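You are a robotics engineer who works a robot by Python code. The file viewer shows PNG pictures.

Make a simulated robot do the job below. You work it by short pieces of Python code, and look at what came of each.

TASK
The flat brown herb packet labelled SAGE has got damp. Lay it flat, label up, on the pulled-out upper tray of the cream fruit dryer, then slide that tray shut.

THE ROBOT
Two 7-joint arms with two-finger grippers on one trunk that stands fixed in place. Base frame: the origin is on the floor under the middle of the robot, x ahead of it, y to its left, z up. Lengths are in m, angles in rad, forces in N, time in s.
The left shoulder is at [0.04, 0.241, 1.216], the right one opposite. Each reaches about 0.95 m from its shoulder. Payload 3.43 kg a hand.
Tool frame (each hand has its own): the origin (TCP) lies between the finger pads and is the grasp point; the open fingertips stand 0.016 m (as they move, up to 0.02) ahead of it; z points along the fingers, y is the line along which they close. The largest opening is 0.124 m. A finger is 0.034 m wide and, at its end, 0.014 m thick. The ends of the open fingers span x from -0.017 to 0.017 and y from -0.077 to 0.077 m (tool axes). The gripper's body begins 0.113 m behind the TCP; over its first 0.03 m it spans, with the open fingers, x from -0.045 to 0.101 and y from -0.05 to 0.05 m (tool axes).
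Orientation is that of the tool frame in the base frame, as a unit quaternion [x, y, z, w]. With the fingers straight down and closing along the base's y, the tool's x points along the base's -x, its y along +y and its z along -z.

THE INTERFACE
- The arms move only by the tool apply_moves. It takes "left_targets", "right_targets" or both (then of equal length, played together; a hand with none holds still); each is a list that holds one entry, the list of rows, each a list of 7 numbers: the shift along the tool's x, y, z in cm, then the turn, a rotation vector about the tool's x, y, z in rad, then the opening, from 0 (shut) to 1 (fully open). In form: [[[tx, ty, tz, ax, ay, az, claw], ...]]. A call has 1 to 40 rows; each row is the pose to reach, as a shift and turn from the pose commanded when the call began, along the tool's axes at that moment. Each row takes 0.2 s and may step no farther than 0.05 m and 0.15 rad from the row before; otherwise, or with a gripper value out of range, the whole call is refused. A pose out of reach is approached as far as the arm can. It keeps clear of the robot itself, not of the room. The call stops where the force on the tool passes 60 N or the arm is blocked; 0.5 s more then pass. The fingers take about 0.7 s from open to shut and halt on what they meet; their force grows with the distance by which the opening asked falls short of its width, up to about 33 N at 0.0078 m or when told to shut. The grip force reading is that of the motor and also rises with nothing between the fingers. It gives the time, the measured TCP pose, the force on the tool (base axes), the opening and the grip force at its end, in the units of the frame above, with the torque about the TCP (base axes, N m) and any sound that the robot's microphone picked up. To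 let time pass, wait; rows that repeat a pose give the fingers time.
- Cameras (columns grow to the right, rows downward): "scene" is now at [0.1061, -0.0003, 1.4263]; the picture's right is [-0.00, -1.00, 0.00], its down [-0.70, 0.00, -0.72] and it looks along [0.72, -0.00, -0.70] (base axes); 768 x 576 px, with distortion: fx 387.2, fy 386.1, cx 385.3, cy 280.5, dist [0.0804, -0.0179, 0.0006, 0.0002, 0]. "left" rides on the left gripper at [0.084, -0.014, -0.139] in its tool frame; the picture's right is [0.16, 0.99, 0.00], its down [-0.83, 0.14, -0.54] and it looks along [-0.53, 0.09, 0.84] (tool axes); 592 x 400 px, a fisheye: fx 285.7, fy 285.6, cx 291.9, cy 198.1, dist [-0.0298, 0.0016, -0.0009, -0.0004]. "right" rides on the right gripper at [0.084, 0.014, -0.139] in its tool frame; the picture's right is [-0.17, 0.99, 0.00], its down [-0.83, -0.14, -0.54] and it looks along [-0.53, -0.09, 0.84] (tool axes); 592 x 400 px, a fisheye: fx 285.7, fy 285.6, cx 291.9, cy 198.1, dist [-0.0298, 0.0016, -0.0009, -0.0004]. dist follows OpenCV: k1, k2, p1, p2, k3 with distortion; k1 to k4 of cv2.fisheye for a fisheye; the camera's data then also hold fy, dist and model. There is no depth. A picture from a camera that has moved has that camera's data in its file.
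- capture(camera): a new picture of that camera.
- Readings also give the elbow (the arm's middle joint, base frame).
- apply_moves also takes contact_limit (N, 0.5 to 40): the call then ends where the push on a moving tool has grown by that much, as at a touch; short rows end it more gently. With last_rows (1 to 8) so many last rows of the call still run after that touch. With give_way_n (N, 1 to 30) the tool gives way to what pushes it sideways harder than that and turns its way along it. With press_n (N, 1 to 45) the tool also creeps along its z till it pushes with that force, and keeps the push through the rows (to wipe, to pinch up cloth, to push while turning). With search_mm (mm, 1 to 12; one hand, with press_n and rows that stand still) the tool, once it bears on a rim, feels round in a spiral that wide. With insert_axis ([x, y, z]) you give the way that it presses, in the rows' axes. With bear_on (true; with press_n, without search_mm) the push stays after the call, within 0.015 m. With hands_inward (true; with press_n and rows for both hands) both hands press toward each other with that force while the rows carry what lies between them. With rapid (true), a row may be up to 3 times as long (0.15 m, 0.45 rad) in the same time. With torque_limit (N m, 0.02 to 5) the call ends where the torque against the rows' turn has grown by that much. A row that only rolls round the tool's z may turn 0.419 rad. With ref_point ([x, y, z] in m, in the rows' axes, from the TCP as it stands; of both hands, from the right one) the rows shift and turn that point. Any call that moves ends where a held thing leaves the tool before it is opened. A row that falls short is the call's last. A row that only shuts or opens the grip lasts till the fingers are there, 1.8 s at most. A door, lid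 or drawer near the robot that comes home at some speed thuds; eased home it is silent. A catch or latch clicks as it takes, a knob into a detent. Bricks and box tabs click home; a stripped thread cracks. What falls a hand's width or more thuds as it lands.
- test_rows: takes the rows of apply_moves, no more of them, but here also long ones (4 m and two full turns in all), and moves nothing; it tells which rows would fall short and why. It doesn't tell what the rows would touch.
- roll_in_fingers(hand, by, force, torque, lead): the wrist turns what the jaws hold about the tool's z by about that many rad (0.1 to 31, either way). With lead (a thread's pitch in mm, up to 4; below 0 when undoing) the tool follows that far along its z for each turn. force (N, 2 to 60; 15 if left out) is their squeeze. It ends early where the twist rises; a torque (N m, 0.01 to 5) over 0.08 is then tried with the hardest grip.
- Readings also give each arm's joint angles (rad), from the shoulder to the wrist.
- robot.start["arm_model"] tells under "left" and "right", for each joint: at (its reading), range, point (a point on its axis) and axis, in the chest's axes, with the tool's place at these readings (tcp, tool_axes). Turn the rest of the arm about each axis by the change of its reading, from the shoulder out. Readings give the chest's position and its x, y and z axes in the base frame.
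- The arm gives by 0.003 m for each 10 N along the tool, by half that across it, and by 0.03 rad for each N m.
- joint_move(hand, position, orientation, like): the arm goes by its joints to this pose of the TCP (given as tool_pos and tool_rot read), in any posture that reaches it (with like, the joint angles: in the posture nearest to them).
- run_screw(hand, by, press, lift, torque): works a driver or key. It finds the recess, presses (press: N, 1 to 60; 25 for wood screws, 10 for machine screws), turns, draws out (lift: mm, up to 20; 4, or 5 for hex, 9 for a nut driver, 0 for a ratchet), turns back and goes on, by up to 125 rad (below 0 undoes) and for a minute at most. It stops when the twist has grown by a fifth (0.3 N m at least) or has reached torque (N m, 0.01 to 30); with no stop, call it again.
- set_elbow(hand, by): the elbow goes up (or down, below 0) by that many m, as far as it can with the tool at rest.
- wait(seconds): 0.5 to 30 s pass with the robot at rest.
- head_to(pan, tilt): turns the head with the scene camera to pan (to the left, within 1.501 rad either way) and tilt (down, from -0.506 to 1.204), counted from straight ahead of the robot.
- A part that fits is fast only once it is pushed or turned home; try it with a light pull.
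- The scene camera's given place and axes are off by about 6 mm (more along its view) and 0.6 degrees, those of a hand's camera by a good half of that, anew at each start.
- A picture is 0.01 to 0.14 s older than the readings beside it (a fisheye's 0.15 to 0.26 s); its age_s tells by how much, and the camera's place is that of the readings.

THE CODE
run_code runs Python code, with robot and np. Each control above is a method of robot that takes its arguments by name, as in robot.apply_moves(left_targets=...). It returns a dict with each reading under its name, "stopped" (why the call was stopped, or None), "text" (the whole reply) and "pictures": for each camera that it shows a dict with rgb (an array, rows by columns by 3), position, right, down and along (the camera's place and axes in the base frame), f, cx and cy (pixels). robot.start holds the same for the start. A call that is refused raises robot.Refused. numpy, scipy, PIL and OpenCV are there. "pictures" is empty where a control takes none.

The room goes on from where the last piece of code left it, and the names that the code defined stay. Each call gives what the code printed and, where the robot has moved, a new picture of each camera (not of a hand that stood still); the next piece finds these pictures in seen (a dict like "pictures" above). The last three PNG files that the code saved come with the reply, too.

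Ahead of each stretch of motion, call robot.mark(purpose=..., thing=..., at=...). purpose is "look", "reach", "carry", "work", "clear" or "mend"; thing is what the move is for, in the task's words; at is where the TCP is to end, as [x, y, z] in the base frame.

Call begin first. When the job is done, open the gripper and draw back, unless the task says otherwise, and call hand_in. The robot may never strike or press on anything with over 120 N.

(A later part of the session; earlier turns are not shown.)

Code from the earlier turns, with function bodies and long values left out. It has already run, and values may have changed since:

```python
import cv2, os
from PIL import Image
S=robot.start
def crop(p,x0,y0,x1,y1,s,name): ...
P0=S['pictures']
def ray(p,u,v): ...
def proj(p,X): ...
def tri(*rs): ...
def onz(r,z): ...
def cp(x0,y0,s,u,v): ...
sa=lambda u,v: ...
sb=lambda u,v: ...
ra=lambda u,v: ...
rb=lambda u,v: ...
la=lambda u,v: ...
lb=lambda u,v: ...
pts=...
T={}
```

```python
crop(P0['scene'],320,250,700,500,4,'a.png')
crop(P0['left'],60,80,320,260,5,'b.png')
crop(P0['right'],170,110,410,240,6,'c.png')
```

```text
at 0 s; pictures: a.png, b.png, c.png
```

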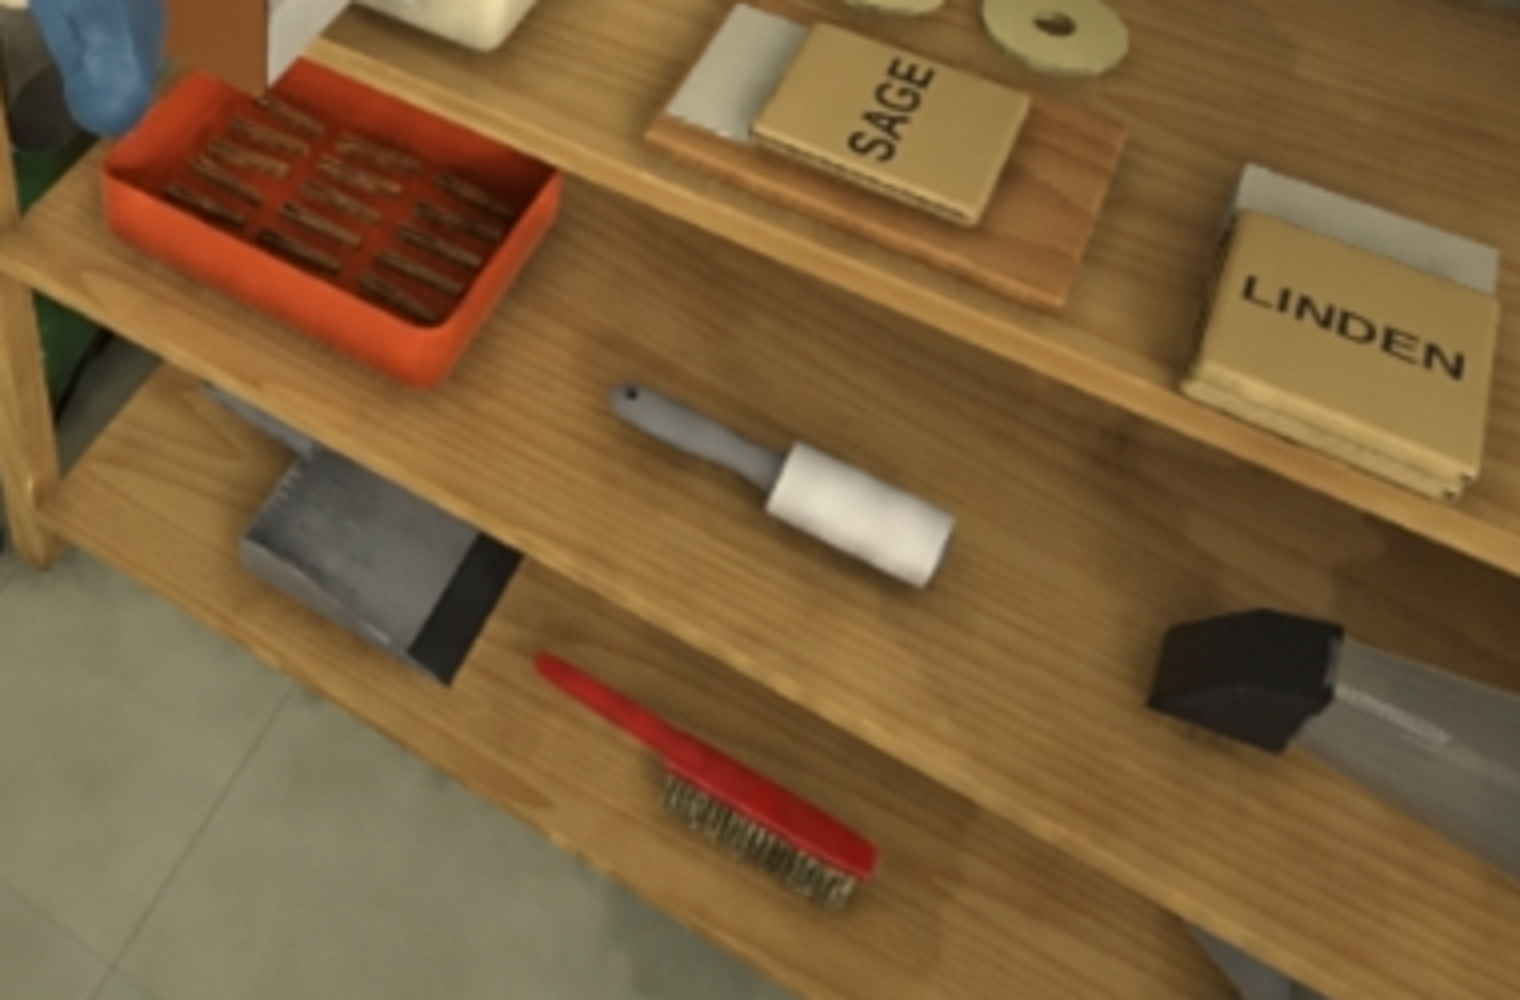

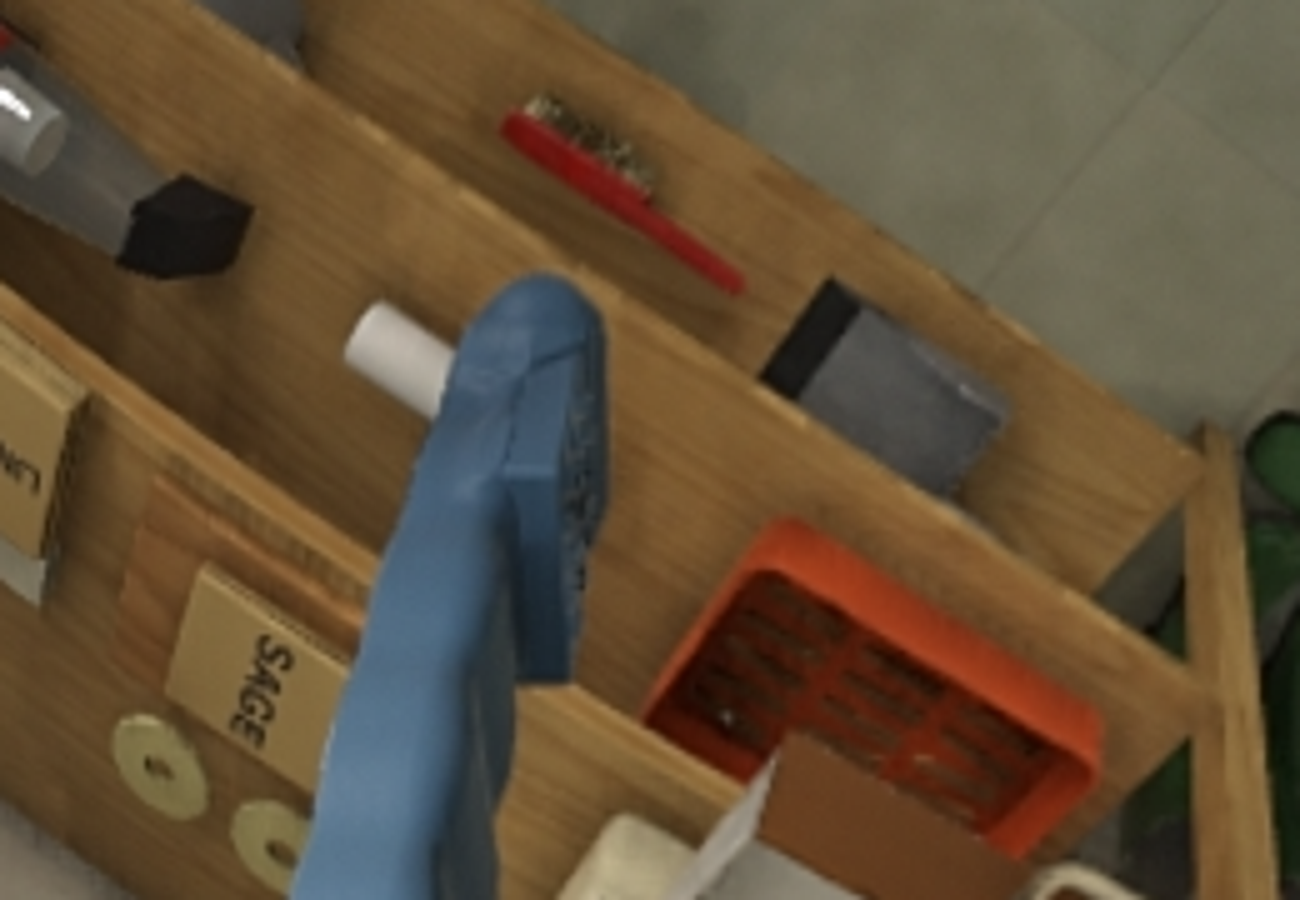

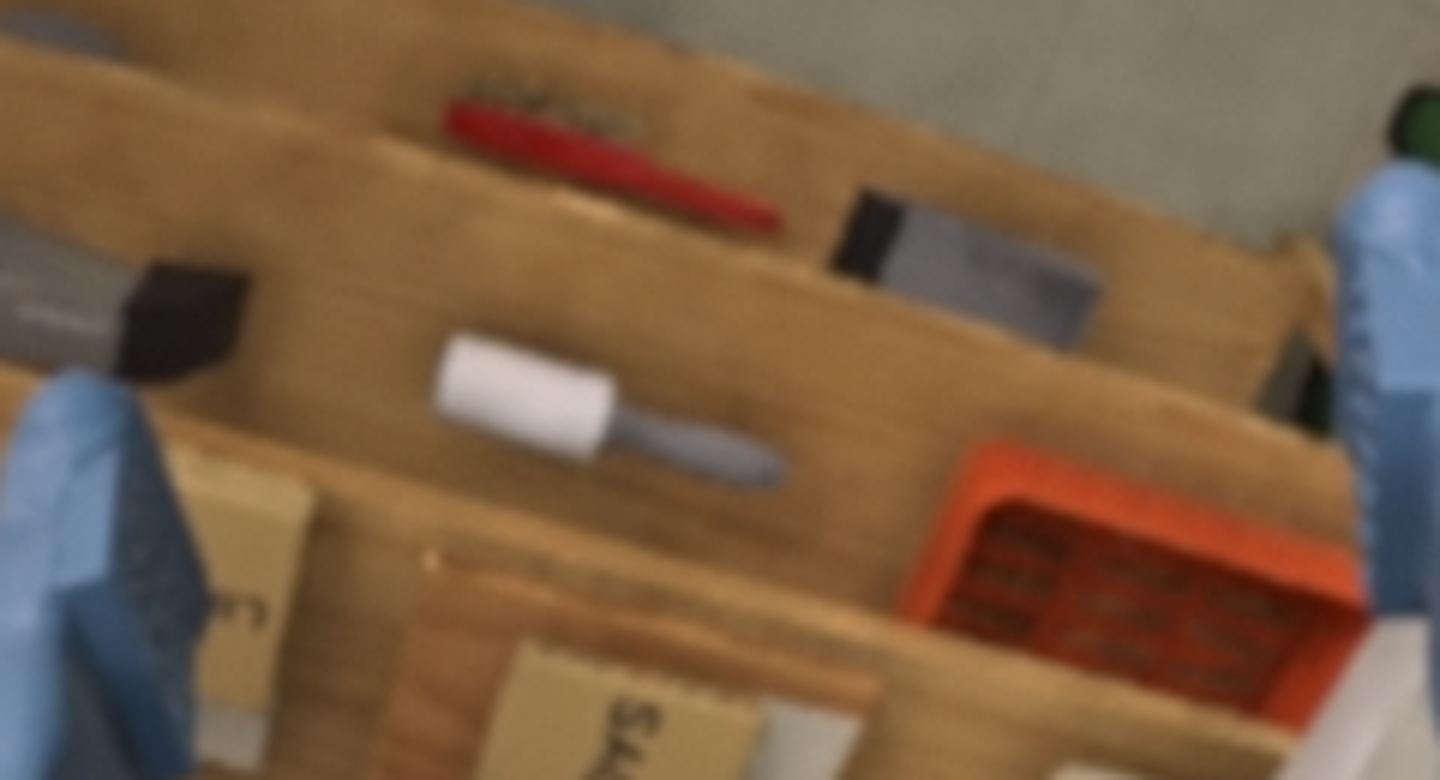

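```python
from scipy.spatial.transform import Rotation as R, Slerp
from scipy.optimize import least_squares
def mk(c,x0,y0,s): return lambda u,v:(c,)+cp(x0,y0,s,u,v)
sa=mk('s0',460,210,5);sb=mk('s0',250,90,5);ra=mk('r0',215,190,10);rb=mk('r0',200,170,4);la=mk('l0',20,120,7);lb=mk('l0',140,200,6)
sc=mk('s0',60,310,4);lc=mk('l0',280,30,5);rc=mk('r0',330,20,6)
sd=mk('s0',320,250,4);ld=mk('l0',60,80,5);rd=mk('r0',170,110,6)
OBS={
'pk_fr':[sa(520,466),ra(418,285),la(562,520)],
'pk_br':[sa(587,320),ra(332,555),la(512,688)],
'pk_fl':[sa(243,353),ra(825,390)],
'pk_bl':[sa(322,228),ra(715,655)],
'flap_f':[sa(132,338),ra(990,400)],
'flap_b':[sa(226,204),ra(852,678)],
'board_fr':[sa(630,575),ra(268,140),la(500,395)],
'board_fl':[sa(108,365),ra(1020,345)],
'ring1':[sa(618,229),ra(275,728),la(500,793)],
'ring2':[sa(406,158),ra(573,800),la(675,910)],
'lind_bl':[sa(862,405),la(335,570),rb(50,272)],
'lind_br':[sa(1174,513),la(168,437)],
'dry_top_fr':[sb(1022,472),lb(135,618),rb(642,487)],
'dry_top_fl':[sb(410,274),lb(793,908)],
'tray_top_r':[sb(684,792),lb(428,283)],
'tray_top_l':[sb(77,542),lb(1135,643),rb(1158,297)],
'tray_bot_r':[sb(684,915),lb(463,160)],
'tray_bot_l':[sb(105,665),lb(1125,518)],
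'handle_l':[sb(245,738),lb(958,412),rb(1072,190)],
'dry_bot_fr':[sb(965,862),lb(268,258),rb(590,272)],
'label':[sc(316,486),lc(716,609),rc(925,518)],
'slot1':[sc(770,590),lc(378,477),rc(553,472)],
'slot2':[sc(446,963),lc(583,262),rc(685,195)],
'plug':[sc(455,195),rc(925,778)],
'f1':[sc(1155,726),lc(50,337),rc(168,422)],
'f2':[sc(890,529),lc(283,512),rc(455,548)],
'f3':[lc(256,101),rc(300,112)],
'brush':[sd(538,660),ld(743,288),rd(778,222)],
'pan':[sd(449,686),ld(832,277),rd(866,188)],
'vac':[sd(1148,705),ld(254,208),rd(250,272)],
}
CAM={'s0':P0['scene'],'r0':P0['right'],'l0':P0['left']}
def corr(p,x):
    q=dict(p);M=np.stack([p['right'],p['down'],p['along']],1)
    U,_,Vt=np.linalg.svd(M);M=U@Vt
    q['position']=p['position']+M@x[:3];M2=M@R.from_rotvec(x[3:]).as_matrix()
    q['right'],q['down'],q['along']=M2.T;return q
SAMEZ=[['pk_fr','pk_br','pk_fl','pk_bl'],['flap_f','flap_b'],['board_fr','board_fl'],['ring1','ring2'],['lind_bl','lind_br'],['dry_top_fr','dry_top_fl'],['tray_top_r','tray_top_l'],['tray_bot_r','tray_bot_l']]
FIXZ={'f1':0,'f2':0,'f3':0}
def BA(extra=None):
    names=list(OBS);cams=list(CAM)
    X0=np.array([tri(*[ray(CAM[c],u,v) for c,u,v in OBS[n]])[0] for n in names])
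    nc=18+6*len(cams)
    def unpack(x):
        m={'s':x[0:6],'r':x[6:12],'l':x[12:18]}
        C={c:corr(CAM[c],m[c[0]]+x[18+6*i:24+6*i]) for i,c in enumerate(cams)}
        return C,dict(zip(names,x[nc:].reshape(-1,3)))
    byc={c:[(n,u,v) for n in names for cc,u,v in OBS[n] if cc==c] for c in cams}
    def f(x):
        C,X=unpack(x);r=[]
        for c in cams:
            if byc[c]: r+=list(((proj(C[c],np.array([X[n] for n,_,_ in byc[c]]))-np.array([[u,v] for _,u,v in byc[c]]))/0.5).ravel())
        r+=list(x[0:3]/np.array([.005,.005,.008]))+list(x[3:6]/.008)
        for o in (6,12): r+=list(x[o:o+3]/.003)+list(x[o+3:o+6]/.005)
        for i in range(len(cams)): r+=list(x[18+6*i:21+6*i]/.0007)+list(x[21+6*i:24+6*i]/.002)
        for g in SAMEZ:
            z=np.array([X[n][2] for n in g]);r+=list((z-z.mean())/.001)
        for n,z in FIXZ.items(): r.append((X[n][2]-z)/.001)
        if extra: r+=list(extra(C,X))
        return np.array(r)
    s=least_squares(f,np.r_[np.zeros(nc),X0.ravel()],loss='soft_l1',f_scale=2,x_scale=0.01)
    print('cost',s.cost,len(s.fun),'\n',s.x[:nc].reshape(-1,6))
    C,X=unpack(s.x)
    for n in names: print(n,X[n],[ (c,round(float(np.linalg.norm(proj(C[c],X[n])[0]-[u,v])),1)) for c,u,v in OBS[n]])
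    return C,X
C,X=BA()
```

```text
cost 28.306761288864802 213 
 [[ 0.004   0.0055 -0.0028 -0.0061  0.0069  0.0006]
 [-0.0011  0.0029 -0.0039  0.0008 -0.0013  0.0037]
 [ 0.0026 -0.0007  0.0055 -0.0041  0.0074 -0.0024]
 [ 0.0001  0.0001 -0.     -0.0004  0.0004  0.    ]
 [-0.0001  0.0001 -0.0002  0.0001 -0.0002  0.0006]
 [ 0.0001 -0.      0.0002 -0.0006  0.001  -0.0004]]
pk_fr [ 0.5862 -0.3419  0.8861] [('s0', 0.3), ('r0', 0.4), ('l0', 0.2)]
pk_br [ 0.6644 -0.3936  0.8863] [('s0', 0.1), ('r0', 0.3), ('l0', 0.3)]
pk_fl [ 0.6445 -0.2543  0.8864] [('s0', 0.5), ('r0', 0.7)]
pk_bl [ 0.7226 -0.3051  0.8862] [('s0', 0.5), ('r0', 0.6)]
flap_f [ 0.6636 -0.2162  0.8774] [('s0', 0.1), ('r0', 0.1)]
flap_b [ 0.749  -0.2731  0.8773] [('s0', 0.4), ('r0', 0.5)]
board_fr [ 0.546  -0.3701  0.872 ] [('s0', 0.4), ('r0', 0.2), ('l0', 0.5)]
board_fl [ 0.653  -0.2056  0.8721] [('s0', 0.3), ('r0', 0.3)]
ring1 [ 0.736  -0.438   0.8715] [('s0', 0.5), ('r0', 0.5), ('l0', 0.7)]
ring2 [ 0.7851 -0.3632  0.8714] [('s0', 0.3), ('r0', 0.3), ('l0', 0.5)]
lind_bl [ 0.6256 -0.4844  0.8777] [('s0', 0.2), ('l0', 0.2), ('r0', 0.3)]
lind_br [ 0.5714 -0.5673  0.8777] [('s0', 0.1), ('l0', 0.2)]
dry_top_fr [ 0.7183 -0.134   1.0581] [('s0', 0.8), ('l0', 0.5), ('r0', 0.4)]
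dry_top_fl [0.8745 0.0971 1.0581] [('s0', 0.1), ('l0', 0.1)]
tray_top_r [ 0.5541 -0.0129  1.0464] [('s0', 0.4), ('l0', 0.4)]
tray_top_l [0.6926 0.1984 1.0458] [('s0', 0.2), ('l0', 0.2), ('r0', 0.6)]
tray_bot_r [ 0.5495 -0.0129  0.9997] [('s0', 0.2), ('l0', 0.2)]
tray_bot_l [0.6839 0.1973 0.9995] [('s0', 0.2), ('l0', 0.2)]
handle_l [0.6112 0.1323 1.0222] [('s0', 0.3), ('l0', 0.2), ('r0', 0.7)]
dry_bot_fr [ 0.7189 -0.1356  0.8708] [('s0', 0.3), ('l0', 0.1), ('r0', 0.2)]
label [0.6715 0.7556 0.2031] [('s0', 0.1), ('l0', 0.2), ('r0', 0.1)]
slot1 [0.6243 0.4225 0.0943] [('s0', 0.2), ('l0', 0.5), ('r0', 0.6)]
slot2 [0.3857 0.5864 0.086 ] [('s0', 0.4), ('l0', 0.1), ('r0', 1.1)]
plug [0.8747 0.6966 0.2959] [('s0', 0.1), ('r0', 0.2)]
f1 [0.547  0.1068 0.    ] [('s0', 0.2), ('l0', 0.5), ('r0', 0.1)]
f2 [0.7095 0.357  0.    ] [('s0', 0.6), ('l0', 0.8), ('r0', 0.2)]
f3 [0.2927 0.2737 0.    ] [('l0', 0.2), ('r0', 0.2)]
brush [ 0.7141 -0.2465  0.1883] [('s0', 0.3), ('l0', 0.1), ('r0', 0.3)]
pan [ 0.7226 -0.1767  0.1273] [('s0', 0.4), ('l0', 0.1), ('r0', 0.7)]
vac [ 0.5322 -0.5433  0.5061] [('s0', 0.1), ('l0', 0.0), ('r0', 0.2)]
at 0 s; pictures: none, as the robot has not moved
```

```python
th=np.radians(-33.2)
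N=np.array([np.cos(th),np.sin(th),0]);U=np.array([-np.sin(th),np.cos(th),0]);Z=np.array([0,0,1.])
sh=lambda p: np.array([p@N,p@U,p[2]])
W=lambda n,u,z: n*N+u*U+z*Z
for k in list(X)[:20]: print(k,sh(X[k]))
crop(P0['scene'],280,30,768,230,3,'a.png')
crop(P0['scene'],380,230,768,450,4,'b.png')
for uv in [(0,372),(620,618),(1300,895)]:
    print(sh(onz(ray(C['s0'],*sa(*uv)[1:]),0.862)))
print(sh(np.array([0.04,-0.241,1.216])),sh(np.array([0.04,0.241,1.216])))
crop(P0['scene'],475,240,610,335,10,'c.png')
```

```text
pk_fr [0.6777 0.0349 0.8861]
pk_br [0.7715 0.0345 0.8863]
pk_fl [0.6786 0.1401 0.8864]
pk_bl [0.7717 0.1404 0.8862]
flap_f [0.6737 0.1825 0.8774]
flap_b [0.7763 0.1816 0.8773]
board_fr [ 0.6596 -0.0107  0.872 ]
board_fl [0.659  0.1855 0.8721]
ring1 [0.8557 0.0364 0.8715]
ring2 [0.8559 0.126  0.8714]
lind_bl [ 0.7887 -0.0628  0.8777]
lind_br [ 0.7887 -0.1618  0.8777]
dry_top_fr [0.6744 0.2812 1.0581]
dry_top_fl [0.6785 0.5601 1.0581]
tray_top_r [0.4707 0.2926 1.0464]
tray_top_l [0.4709 0.5452 1.0458]
tray_bot_r [0.4669 0.2901 0.9997]
tray_bot_l [0.4643 0.5395 0.9995]
handle_l [0.439  0.4454 1.0222]
dry_bot_fr [0.6758 0.2802 0.8708]
[0.6426 0.2236 0.862 ]
[ 0.6479 -0.0139  0.862 ]
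[ 0.6489 -0.2098  0.862 ]
[ 0.1654 -0.1798  1.216 ] [-0.0985  0.2236  1.216 ]
at 0 s; pictures: a.png, b.png, c.png
```

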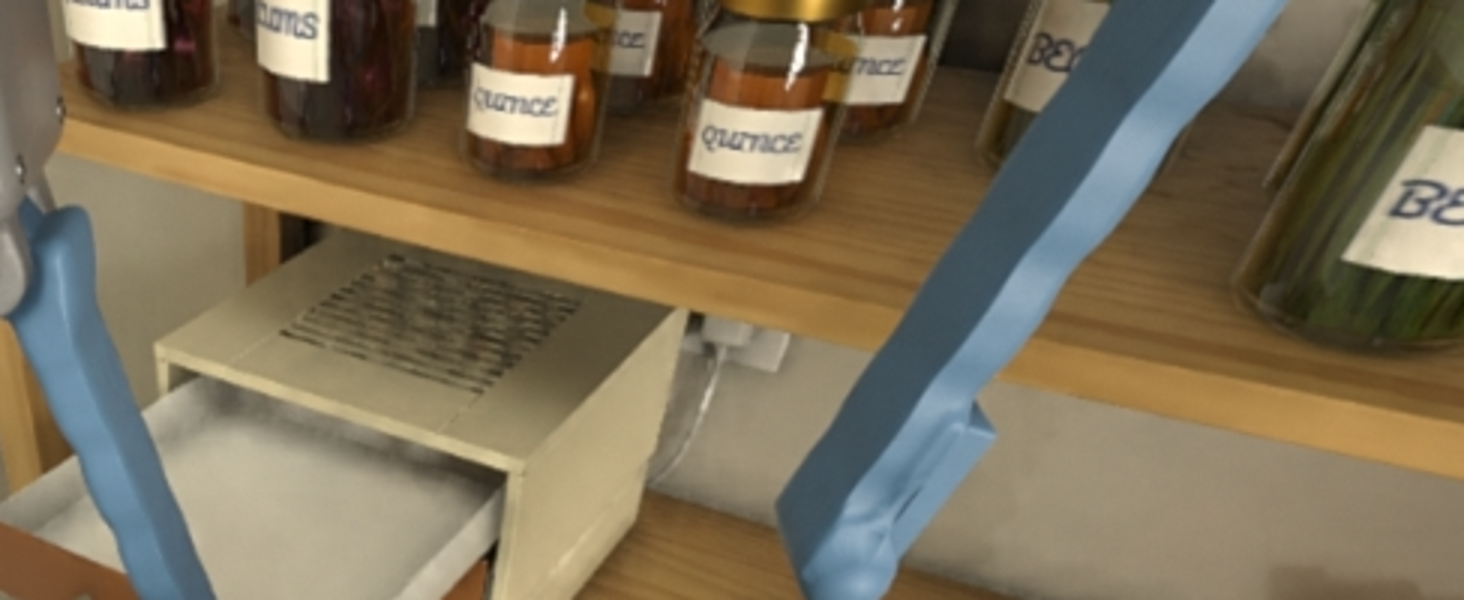

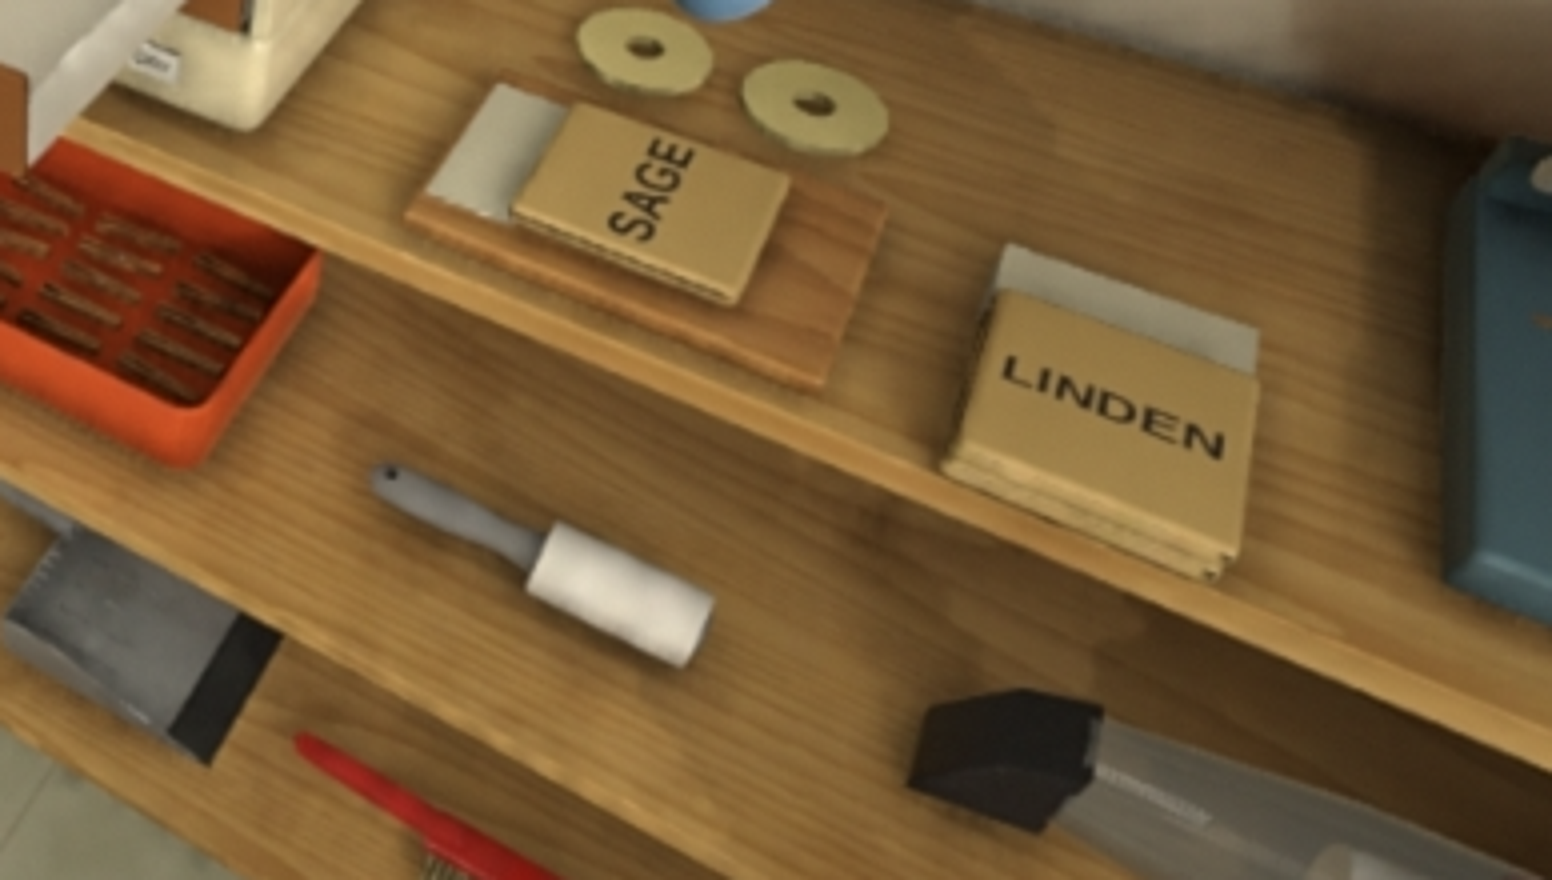

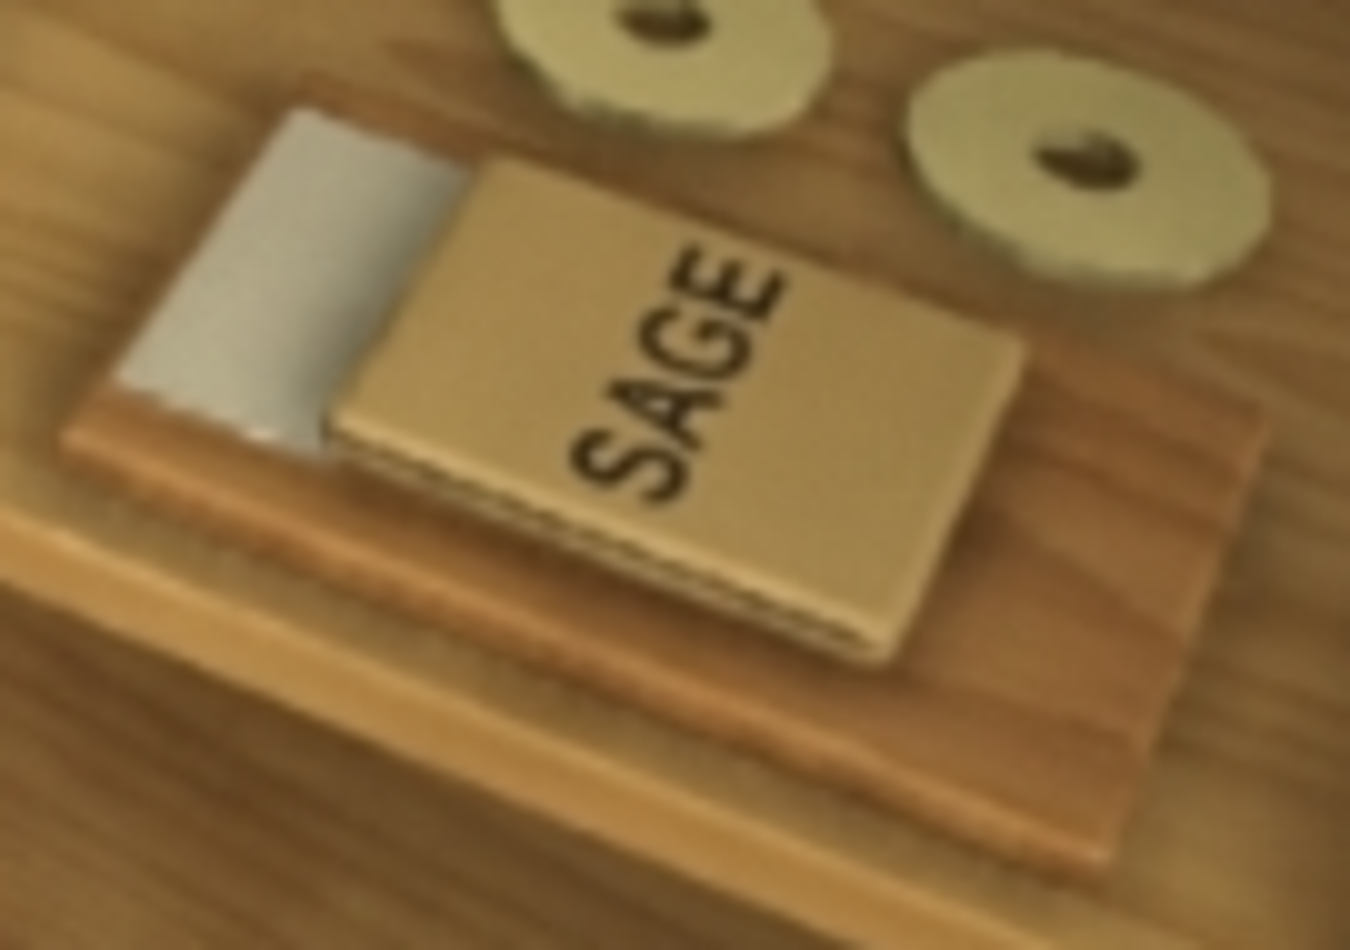

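```python
def onn(r,n):
    o,d=r;return o+d*(n-o@N)/(d@N)
def onu(r,n):
    o,d=r;return o+d*(n-o@U)/(d@U)
se=lambda u,v: ray(C['s0'],*cp(280,30,3,u,v))
for uv in [(60,152),(690,310),(1460,476),(60,117),(690,262),(1460,422)]:
    print(sh(onn(se(*uv),0.645)))
# from hands
print('right',[sh(onn(ray(C['r0'],*rb(*uv)[1:]),0.645)) for uv in [(0,520),(440,612),(760,650)]])
print('left',[sh(onn(ray(C['l0'],*lb(*uv)[1:]),0.645)) for uv in [(240,992),(680,1132)]])
# tray wall
for uv in [(686,812),(990,510),(690,905),(980,600)]: print('wallR',sh(onu(ray(C['s0'],*sb(*uv)[1:]),0.295)))
for uv in [(125,555),(485,325),(205,590),(500,375)]: print('wallL',sh(onu(ray(C['s0'],*sb(*uv)[1:]),0.542)))
for uv in [(805,325),(958,412),(742,375),(903,465)]: print('handle',sh(onz(ray(C['l0'],*lb(*uv)[1:]),1.022)))
AM=S['arm_model'];CH=np.array(S['chest position'])
def fk(hand,q):
    m=AM[hand];Rm=np.eye(3);t=np.zeros(3);P=[];A=[]
    for i in range(7):
        p=np.array(m['point'][i]);a=np.array(m['axis'][i]);a=a/np.linalg.norm(a)
        P.append(Rm@p+t+CH);A.append(Rm@a)
        Ri=R.from_rotvec(a*(q[i]-m['at'][i])).as_matrix()
        t=t+Rm@(p-Ri@p);Rm=Rm@Ri
    return np.array(P),Rm@np.array(m['tcp'])+t+CH,Rm@np.array(m['tool_axes']).T,np.array(A)
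print(fk('right',S['right_joint angles']))
print(fk('right',np.zeros(7)))
help(robot.test_rows)
```

```text
[0.645  0.5907 1.1812]
[0.645  0.1968 1.1808]
[ 0.645  -0.0913  1.1818]
[0.645  0.5866 1.2006]
[0.645  0.2021 1.202 ]
[ 0.645  -0.0808  1.2006]
right [array([ 0.645 , -0.0404,  1.1813]), array([0.645 , 0.1451, 1.1795]), array([0.645 , 0.3101, 1.1804])]
left [array([0.645 , 0.3423, 1.1839]), array([0.645 , 0.4963, 1.1815])]
wallR [0.4747 0.295  1.0348]
wallR [0.687  0.295  1.0317]
wallR [0.4777 0.295  0.9929]
wallR [0.6896 0.295  0.9902]
wallL [0.4869 0.542  1.0329]
wallL [0.7029 0.542  1.0307]
wallL [0.5203 0.542  0.9994]
wallL [0.7109 0.542  1.0042]
handle [0.4384 0.3899 1.022 ]
handle [0.4393 0.4459 1.022 ]
handle [0.4663 0.3878 1.022 ]
handle [0.468  0.4482 1.022 ]
(array([[ 0.0392, -0.1673,  1.2153],
       [ 0.0392, -0.2402,  1.2153],
       [ 0.1013, -0.3168,  1.2636],
       [ 0.2567, -0.4747,  1.3965],
       [ 0.2809, -0.386 ,  1.4584],
       [ 0.2891, -0.1767,  1.5444],
       [ 0.2891, -0.1768,  1.4894]]), array([ 0.289 , -0.1765,  1.2994]), array([[-0.9969,  0.079 , -0.0008],
       [ 0.079 ,  0.9969,  0.0009],
       [ 0.0008,  0.0008, -1.    ]]), array([[ 0.    , -1.    ,  0.    ],
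       [ 0.6133,  0.    , -0.7898],
       [ 0.5654, -0.6983,  0.439 ],
       [-0.7549, -0.2236,  0.6165],
       [ 0.0362,  0.9244,  0.3797],
       [-0.4121,  0.7623, -0.4992],
       [-0.0008,  0.0009, -1.    ]]))
(array([[ 0.0392, -0.1673,  1.2153],
       [ 0.0392, -0.2402,  1.2153],
       [ 0.0392, -0.2401,  1.1055],
       [ 0.0704, -0.2401,  0.8491],
       [ 0.0392, -0.2402,  0.7426],
       [ 0.0392, -0.2402,  0.5163],
       [ 0.0392, -0.2401,  0.4613]]), array([ 0.0393, -0.2401,  0.2713]), array([[-1.    , -0.0001,  0.0002],
       [-0.0001,  1.    , -0.0001],
       [-0.0002, -0.0002, -1.    ]]), array([[ 0.    , -1.    ,  0.    ],
       [-1.    ,  0.    , -0.0001],
       [ 0.    , -0.    , -1.    ],
       [ 0.0001, -1.    ,  0.0001],
       [ 0.    , -0.0001, -1.    ],
       [ 0.0001, -0.866 , -0.5001],
       [ 0.0002, -0.0001, -1.    ]]))
Help on function call in module __main__:

call(**given)
at 0 s; pictures: none, as the robot has not moved
```

```python
def ori(head_deg,tilt_deg):
    # heading measured from N towards U; fingers lean forward along heading; camera on top
    h=np.cos(np.radians(head_deg))*N+np.sin(np.radians(head_deg))*U;t=np.radians(tilt_deg)
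    z=h*np.sin(t)-Z*np.cos(t);x=h*np.cos(t)+Z*np.sin(t)
    return np.stack([x,np.cross(z,x),z],1)
def ik(hand,p,Rm,q0,ez=None,w=0.002):
    lo,hi=np.array(AM[hand]['range']).T
    def f(q):
        P,t,Rr,_=fk(hand,q)
        r=list((t-p)*10)+list(R.from_matrix(Rr@Rm.T).as_rotvec()*3)+list((q-q0)*w)
        if ez is not None:r.append((P[3][2]-ez)*1)
        return r
    s=least_squares(f,np.clip(q0,lo+1e-3,hi-1e-3),bounds=(lo,hi))
    return s.x,np.linalg.norm(s.fun[:6])
q0=np.array(S['right_joint angles'])
rng=np.random.default_rng(0);lo,hi=np.array(AM['right']['range']).T
for nm,p,Rm in [('pre',W(.6,.07,.96),ori(90,42)),('grasp',W(.725,.088,.892),ori(90,42)),('place',W(.56,.418,1.018),ori(0,42)),('push0',W(.41,.418,1.022),ori(0,60)),('push1',W(.63,.418,1.022),ori(0,60))]:
  for ez in (1.05,1.13):
    sols=[]
    for i in range(14):
        q,e=ik('right',p,Rm,rng.uniform(lo,hi),ez)
        if e<2e-3 and not any(np.abs(q-s).max()<.1 for s in sols): sols.append(q)
    for q in sols: print(nm,ez,q.round(2),sh(fk('right',q)[0][3]).round(3))
print(q0)
```

```text
pre 1.05 [ 0.49  1.02 -0.38  1.93 -2.08  1.45 -0.88] [ 0.433 -0.368  1.05 ]
pre 1.13 [ 0.83  1.22 -0.89  1.93  1.95 -1.11  2.98] [ 0.451 -0.393  1.13 ]
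pre 1.13 [ 0.83  1.22 -0.89  1.93 -1.8   1.12 -0.76] [ 0.451 -0.393  1.13 ]
grasp 1.05 [ 0.77  0.85 -0.64  1.34 -1.97  1.39 -1.25] [ 0.472 -0.293  1.05 ]
grasp 1.05 [ 0.77  0.85 -0.64  1.34  1.96 -1.39  2.68] [ 0.472 -0.293  1.05 ]
grasp 1.05 [ 1.07 -0.2   1.19  1.34  1.82  2.53 -2.82] [0.411 0.037 1.05 ]
grasp 1.13 [ 1.14  1.01 -1.3   1.34  2.22 -1.04  2.5 ] [ 0.496 -0.313  1.13 ]
grasp 1.13 [ 1.14  1.01 -1.3   1.34 -1.48  1.04 -1.2 ] [ 0.496 -0.313  1.13 ]
grasp 1.13 [ 1.34 -0.25  1.62  1.34  0.07 -2.25  1.88] [0.426 0.064 1.13 ]
place 1.13 [ 1.29 -0.2  -1.12  1.02  2.6   2.3   0.62] [0.398 0.091 1.13 ]
place 1.13 [ 1.29 -0.2  -1.12  1.02  1.13 -2.3  -0.84] [0.398 0.091 1.13 ]
push1 1.05 [ 0.98 -0.4  -0.53  0.93 -0.15 -1.85 -1.44] [0.321 0.111 1.054]
push1 1.05 [ 0.98 -0.4  -0.53  0.93  1.83  1.85  0.53] [0.321 0.111 1.054]
push1 1.13 [ 1.31 -0.16 -1.31  0.93  2.59  2.03  0.85] [0.405 0.084 1.13 ]
push1 1.13 [ 1.31 -0.16 -1.31  0.93  0.8  -2.03 -0.94] [0.405 0.084 1.13 ]
[ 2.231  0.773 -1.253  2.047 -1.765  2.566 -2.567]
at 0 s; pictures: none, as the robot has not moved
```

```python
RG=ori(90,45)
ppre=W(.55,.08,.93)
qpre,e=ik('right',ppre,RG,np.array([0.49,1.02,-0.38,1.93,-2.08,1.45,-0.88]),1.04)
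print(qpre,e)
for s in np.linspace(0,1,11):
    P,t,Rr,_=fk('right',q0+(qpre-q0)*s)
    print(round(s,1),'tcp',sh(t).round(3),'wr',sh(P[5]).round(3),'el',sh(P[3]).round(3),'fing',sh(t+Rr[:,1]*.077).round(3),sh(t-Rr[:,1]*.077).round(3),'cam',sh(t+Rr@[.1,0,-.14]).round(3))
q=qpre
for nm,p,Rm in [('in',W(.725,.088,.92),RG),('grasp',W(.725,.088,.892),RG),('out',W(.55,.10,.925),RG),('up',W(.55,.15,1.08),ori(80,45)),('over',W(.57,.41,1.08),ori(68,45)),('place',W(.57,.41,1.015),ori(68,45))]:
    q,e=ik('right',p,Rm,q);P=fk('right',q)[0];print(nm,q.round(2),round(e,4),sh(P[3]).round(3),sh(P[5]).round(3))
def row(p0,R0,p,Rm,c): return list(R0.T@(p-p0)*100)+list(R.from_matrix(R0.T@Rm).as_rotvec())+[c]
p0=np.array(S['right_tool_pos']);R0=R.from_quat(S['right_tool_rot']).as_matrix()
print(robot.test_rows(right_targets=[[row(p0,R0,ppre,RG,1),row(p0,R0,W(.725,.088,.892),RG,1),row(p0,R0,ppre,RG,1),row(p0,R0,W(.55,.15,1.08),ori(80,45),1),row(p0,R0,W(.57,.41,1.08),ori(68,45),1),row(p0,R0,W(.57,.41,1.015),ori(68,45),1)]]))
```

```text
[ 0.3268  1.0413 -0.3753  2.0731 -2.0797  1.2551 -0.7455] 1.1179391657340358e-06
0.0 tcp [0.338 0.011 1.299] wr [0.339 0.01  1.544] el [ 0.475 -0.257  1.396] fing [0.302 0.078 1.299] [ 0.375 -0.057  1.299] cam [ 0.251 -0.037  1.439]
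0.1 tcp [0.365 0.042 1.27 ] wr [0.381 0.017 1.513] el [ 0.498 -0.251  1.351] fing [0.337 0.113 1.279] [ 0.393 -0.03   1.261] cam [ 0.281 -0.009  1.411]
0.2 tcp [0.389 0.07  1.238] wr [0.421 0.02  1.476] el [ 0.514 -0.25   1.303] fing [0.372 0.143 1.256] [ 0.405 -0.003  1.221] cam [0.31  0.018 1.382]
0.3 tcp [0.411 0.094 1.205] wr [0.456 0.02  1.434] el [ 0.522 -0.255  1.255] fing [0.409 0.167 1.229] [0.413 0.021 1.181] cam [0.339 0.044 1.353]
0.4 tcp [0.433 0.113 1.171] wr [0.487 0.015 1.389] el [ 0.522 -0.264  1.209] fing [0.448 0.183 1.199] [0.419 0.043 1.143] cam [0.368 0.066 1.323]
0.5 tcp [0.455 0.126 1.134] wr [0.513 0.007 1.341] el [ 0.515 -0.278  1.166] fing [0.487 0.19  1.163] [0.424 0.061 1.106] cam [0.4   0.083 1.291]
0.6 tcp [0.478 0.132 1.096] wr [ 0.532 -0.006  1.291] el [ 0.502 -0.296  1.127] fing [0.524 0.187 1.122] [0.431 0.076 1.069] cam [0.432 0.094 1.257]
0.7 tcp [0.499 0.13  1.055] wr [ 0.545 -0.023  1.241] el [ 0.483 -0.317  1.095] fing [0.559 0.174 1.076] [0.439 0.087 1.034] cam [0.465 0.096 1.22 ]
0.8 tcp [0.519 0.121 1.013] wr [ 0.553 -0.043  1.192] el [ 0.461 -0.34   1.069] fing [0.589 0.151 1.028] [0.45  0.091 0.999] cam [0.497 0.09  1.181]
0.9 tcp [0.536 0.104 0.971] wr [ 0.554 -0.067  1.146] el [ 0.436 -0.365  1.051] fing [0.612 0.119 0.978] [0.461 0.089 0.964] cam [0.526 0.075 1.141]
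1.0 tcp [0.55 0.08 0.93] wr [ 0.55  -0.093  1.103] el [ 0.41 -0.39  1.04] fing [0.627 0.08  0.93 ] [0.473 0.08  0.93 ] cam [0.55  0.052 1.1  ]
in [ 0.74  0.84 -0.53  1.37 -2.    1.45 -1.27] 0.0 [ 0.469 -0.294  1.044] [ 0.725 -0.085  1.093]
grasp [ 0.7   0.82 -0.52  1.34 -2.    1.41 -1.3 ] 0.0 [ 0.464 -0.291  1.033] [ 0.725 -0.085  1.065]
out [ 0.34  0.93 -0.36  2.05 -2.19  1.35 -0.77] 0.0 [ 0.409 -0.363  1.011] [ 0.55  -0.073  1.098]
up [ 0.81  0.85 -0.47  2.14 -2.39  1.71 -0.41] 0.0 [ 0.479 -0.291  1.061] [ 0.52  -0.021  1.253]
over [ 1.16  0.22 -0.84  1.52 -2.86  1.66 -0.16] 0.0 [ 0.481 -0.041  1.09 ] [0.505 0.249 1.253]
place [ 1.06  0.24 -0.88  1.53 -2.86  1.53 -0.11] 0.0 [ 0.472 -0.056  1.057] [0.505 0.249 1.188]
{'stopped': None, 'text': 'every row is in reach', 'every row is in reach': '', 'pictures': {}}
at 0 s; pictures: scene
```

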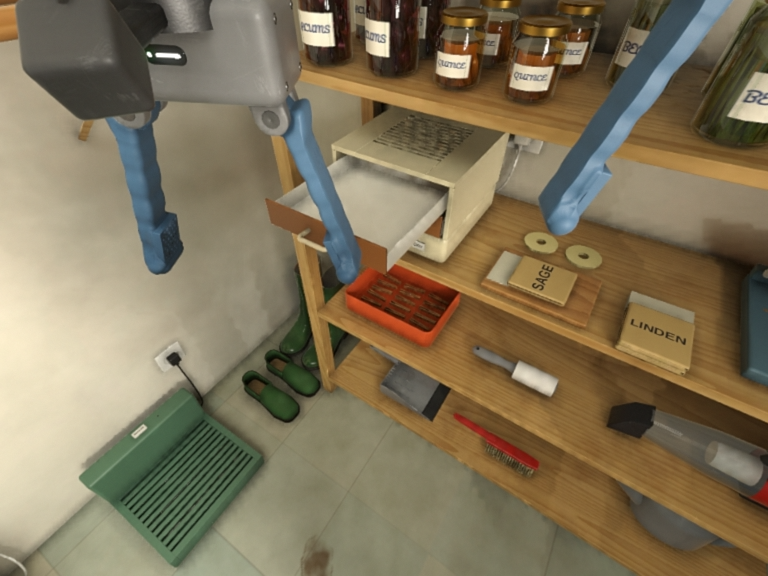

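```python
ppre=W(.53,.08,.93)
qpre,e=ik('right',ppre,RG,qpre,1.04)
robot.mark(purpose="reach",thing="SAGE herb packet",at=[float(v) for v in W(.725,.088,.892)])
r=robot.joint_move(hand='right',position=[float(v) for v in ppre],orientation=[float(v) for v in R.from_matrix(RG).as_quat()],like=[float(v) for v in qpre])
print(r['text']);print(qpre,sh(np.array(r['right_tool_pos'])),sh(np.array(r['right_elbow'])))
```

```text
time: 4.6
left_tool_pos: [0.3276, 0.0884, 1.2346]
left_tool_rot: [0.037, 0.999, -0.001, 0.0]
left_force: [-0.5, -0.2, 0.6]
left_wrist_torque: [0.03, -0.01, 0.02]
left_width: 0.124
left_grip_force: 0.0
left_joint angles: [2.087, 0.559, -1.318, 2.044, -1.737, 2.258, -2.409]
left_elbow: [0.3204, 0.4073, 1.3826]
right_tool_pos: [0.4867, -0.2233, 0.9302]
right_tool_rot: [0.813, 0.439, 0.337, -0.182]
right_force: [0.7, 0.0, -0.6]
right_wrist_torque: [-0.01, -0.04, -0.03]
right_width: 0.1242
right_grip_force: 0.1
right_joint angles: [0.278, 1.044, -0.353, 2.142, -2.117, 1.25, -0.689]
right_elbow: [0.1202, -0.5527, 1.0391]
chest position: [-0.0008, 0.0011, 1.2153]
chest axes: [[1.0, 0.0, 0.0], [0.0, 1.0, 0.0], [0.0, 0.0, 1.0]]
head pan, tilt: [-0.005, 0.771]
[ 0.2856  1.052  -0.3617  2.1384 -2.1088  1.2398 -0.6888] [0.5295 0.0796 0.9302] [ 0.4032 -0.3967  1.0391]
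at 5 s; pictures: scene, right
```

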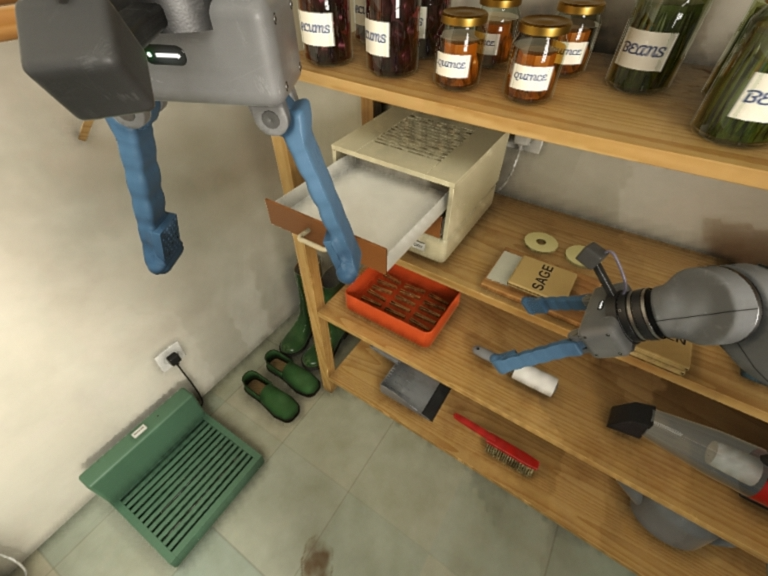

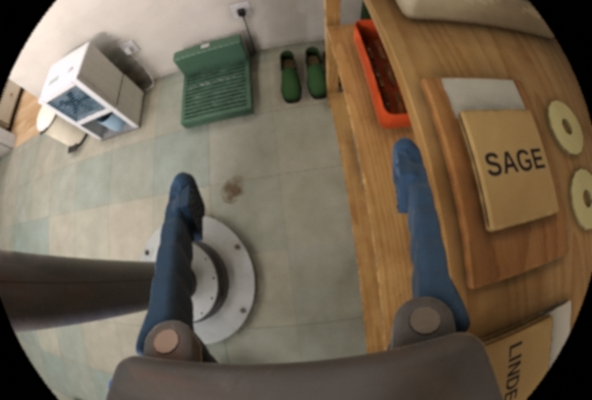

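```python
P1=dict(seen)
crop(P1['right'],410,60,592,300,6,'a.png')
im=cv2.resize(P1['scene']['rgb'][220:400,470:768],None,fx=5,fy=5,interpolation=cv2.INTER_CUBIC).copy()
P,t,Rr,_=fk('right',r['right_joint angles'])
for p in [P[4],P[5],P[6],t,t+Rr[:,1]*.069,t-Rr[:,1]*.069,P1['right']['position']]:
    u,v=proj(C['s0'],p)[0];cv2.circle(im,(int((u-470+.5)*5),int((v-220+.5)*5)),6,(255,0,0),-1)
for rad in (.05,):
  d=P[5]-C['s0']['position'];d/=np.linalg.norm(d);a=np.cross(d,Z);a/=np.linalg.norm(a);b=np.cross(d,a)
  for s in np.linspace(0,6.28,40):
    u,v=proj(C['s0'],P[5]+rad*(a*np.cos(s)+b*np.sin(s)))[0];cv2.circle(im,(int((u-470+.5)*5),int((v-220+.5)*5)),3,(0,255,0),-1)
Image.fromarray(im).save('b.png')
crop(P1['right'],160,0,360,220,6,'c.png')
```

```text
at 5 s; pictures: a.png, b.png, c.png
```

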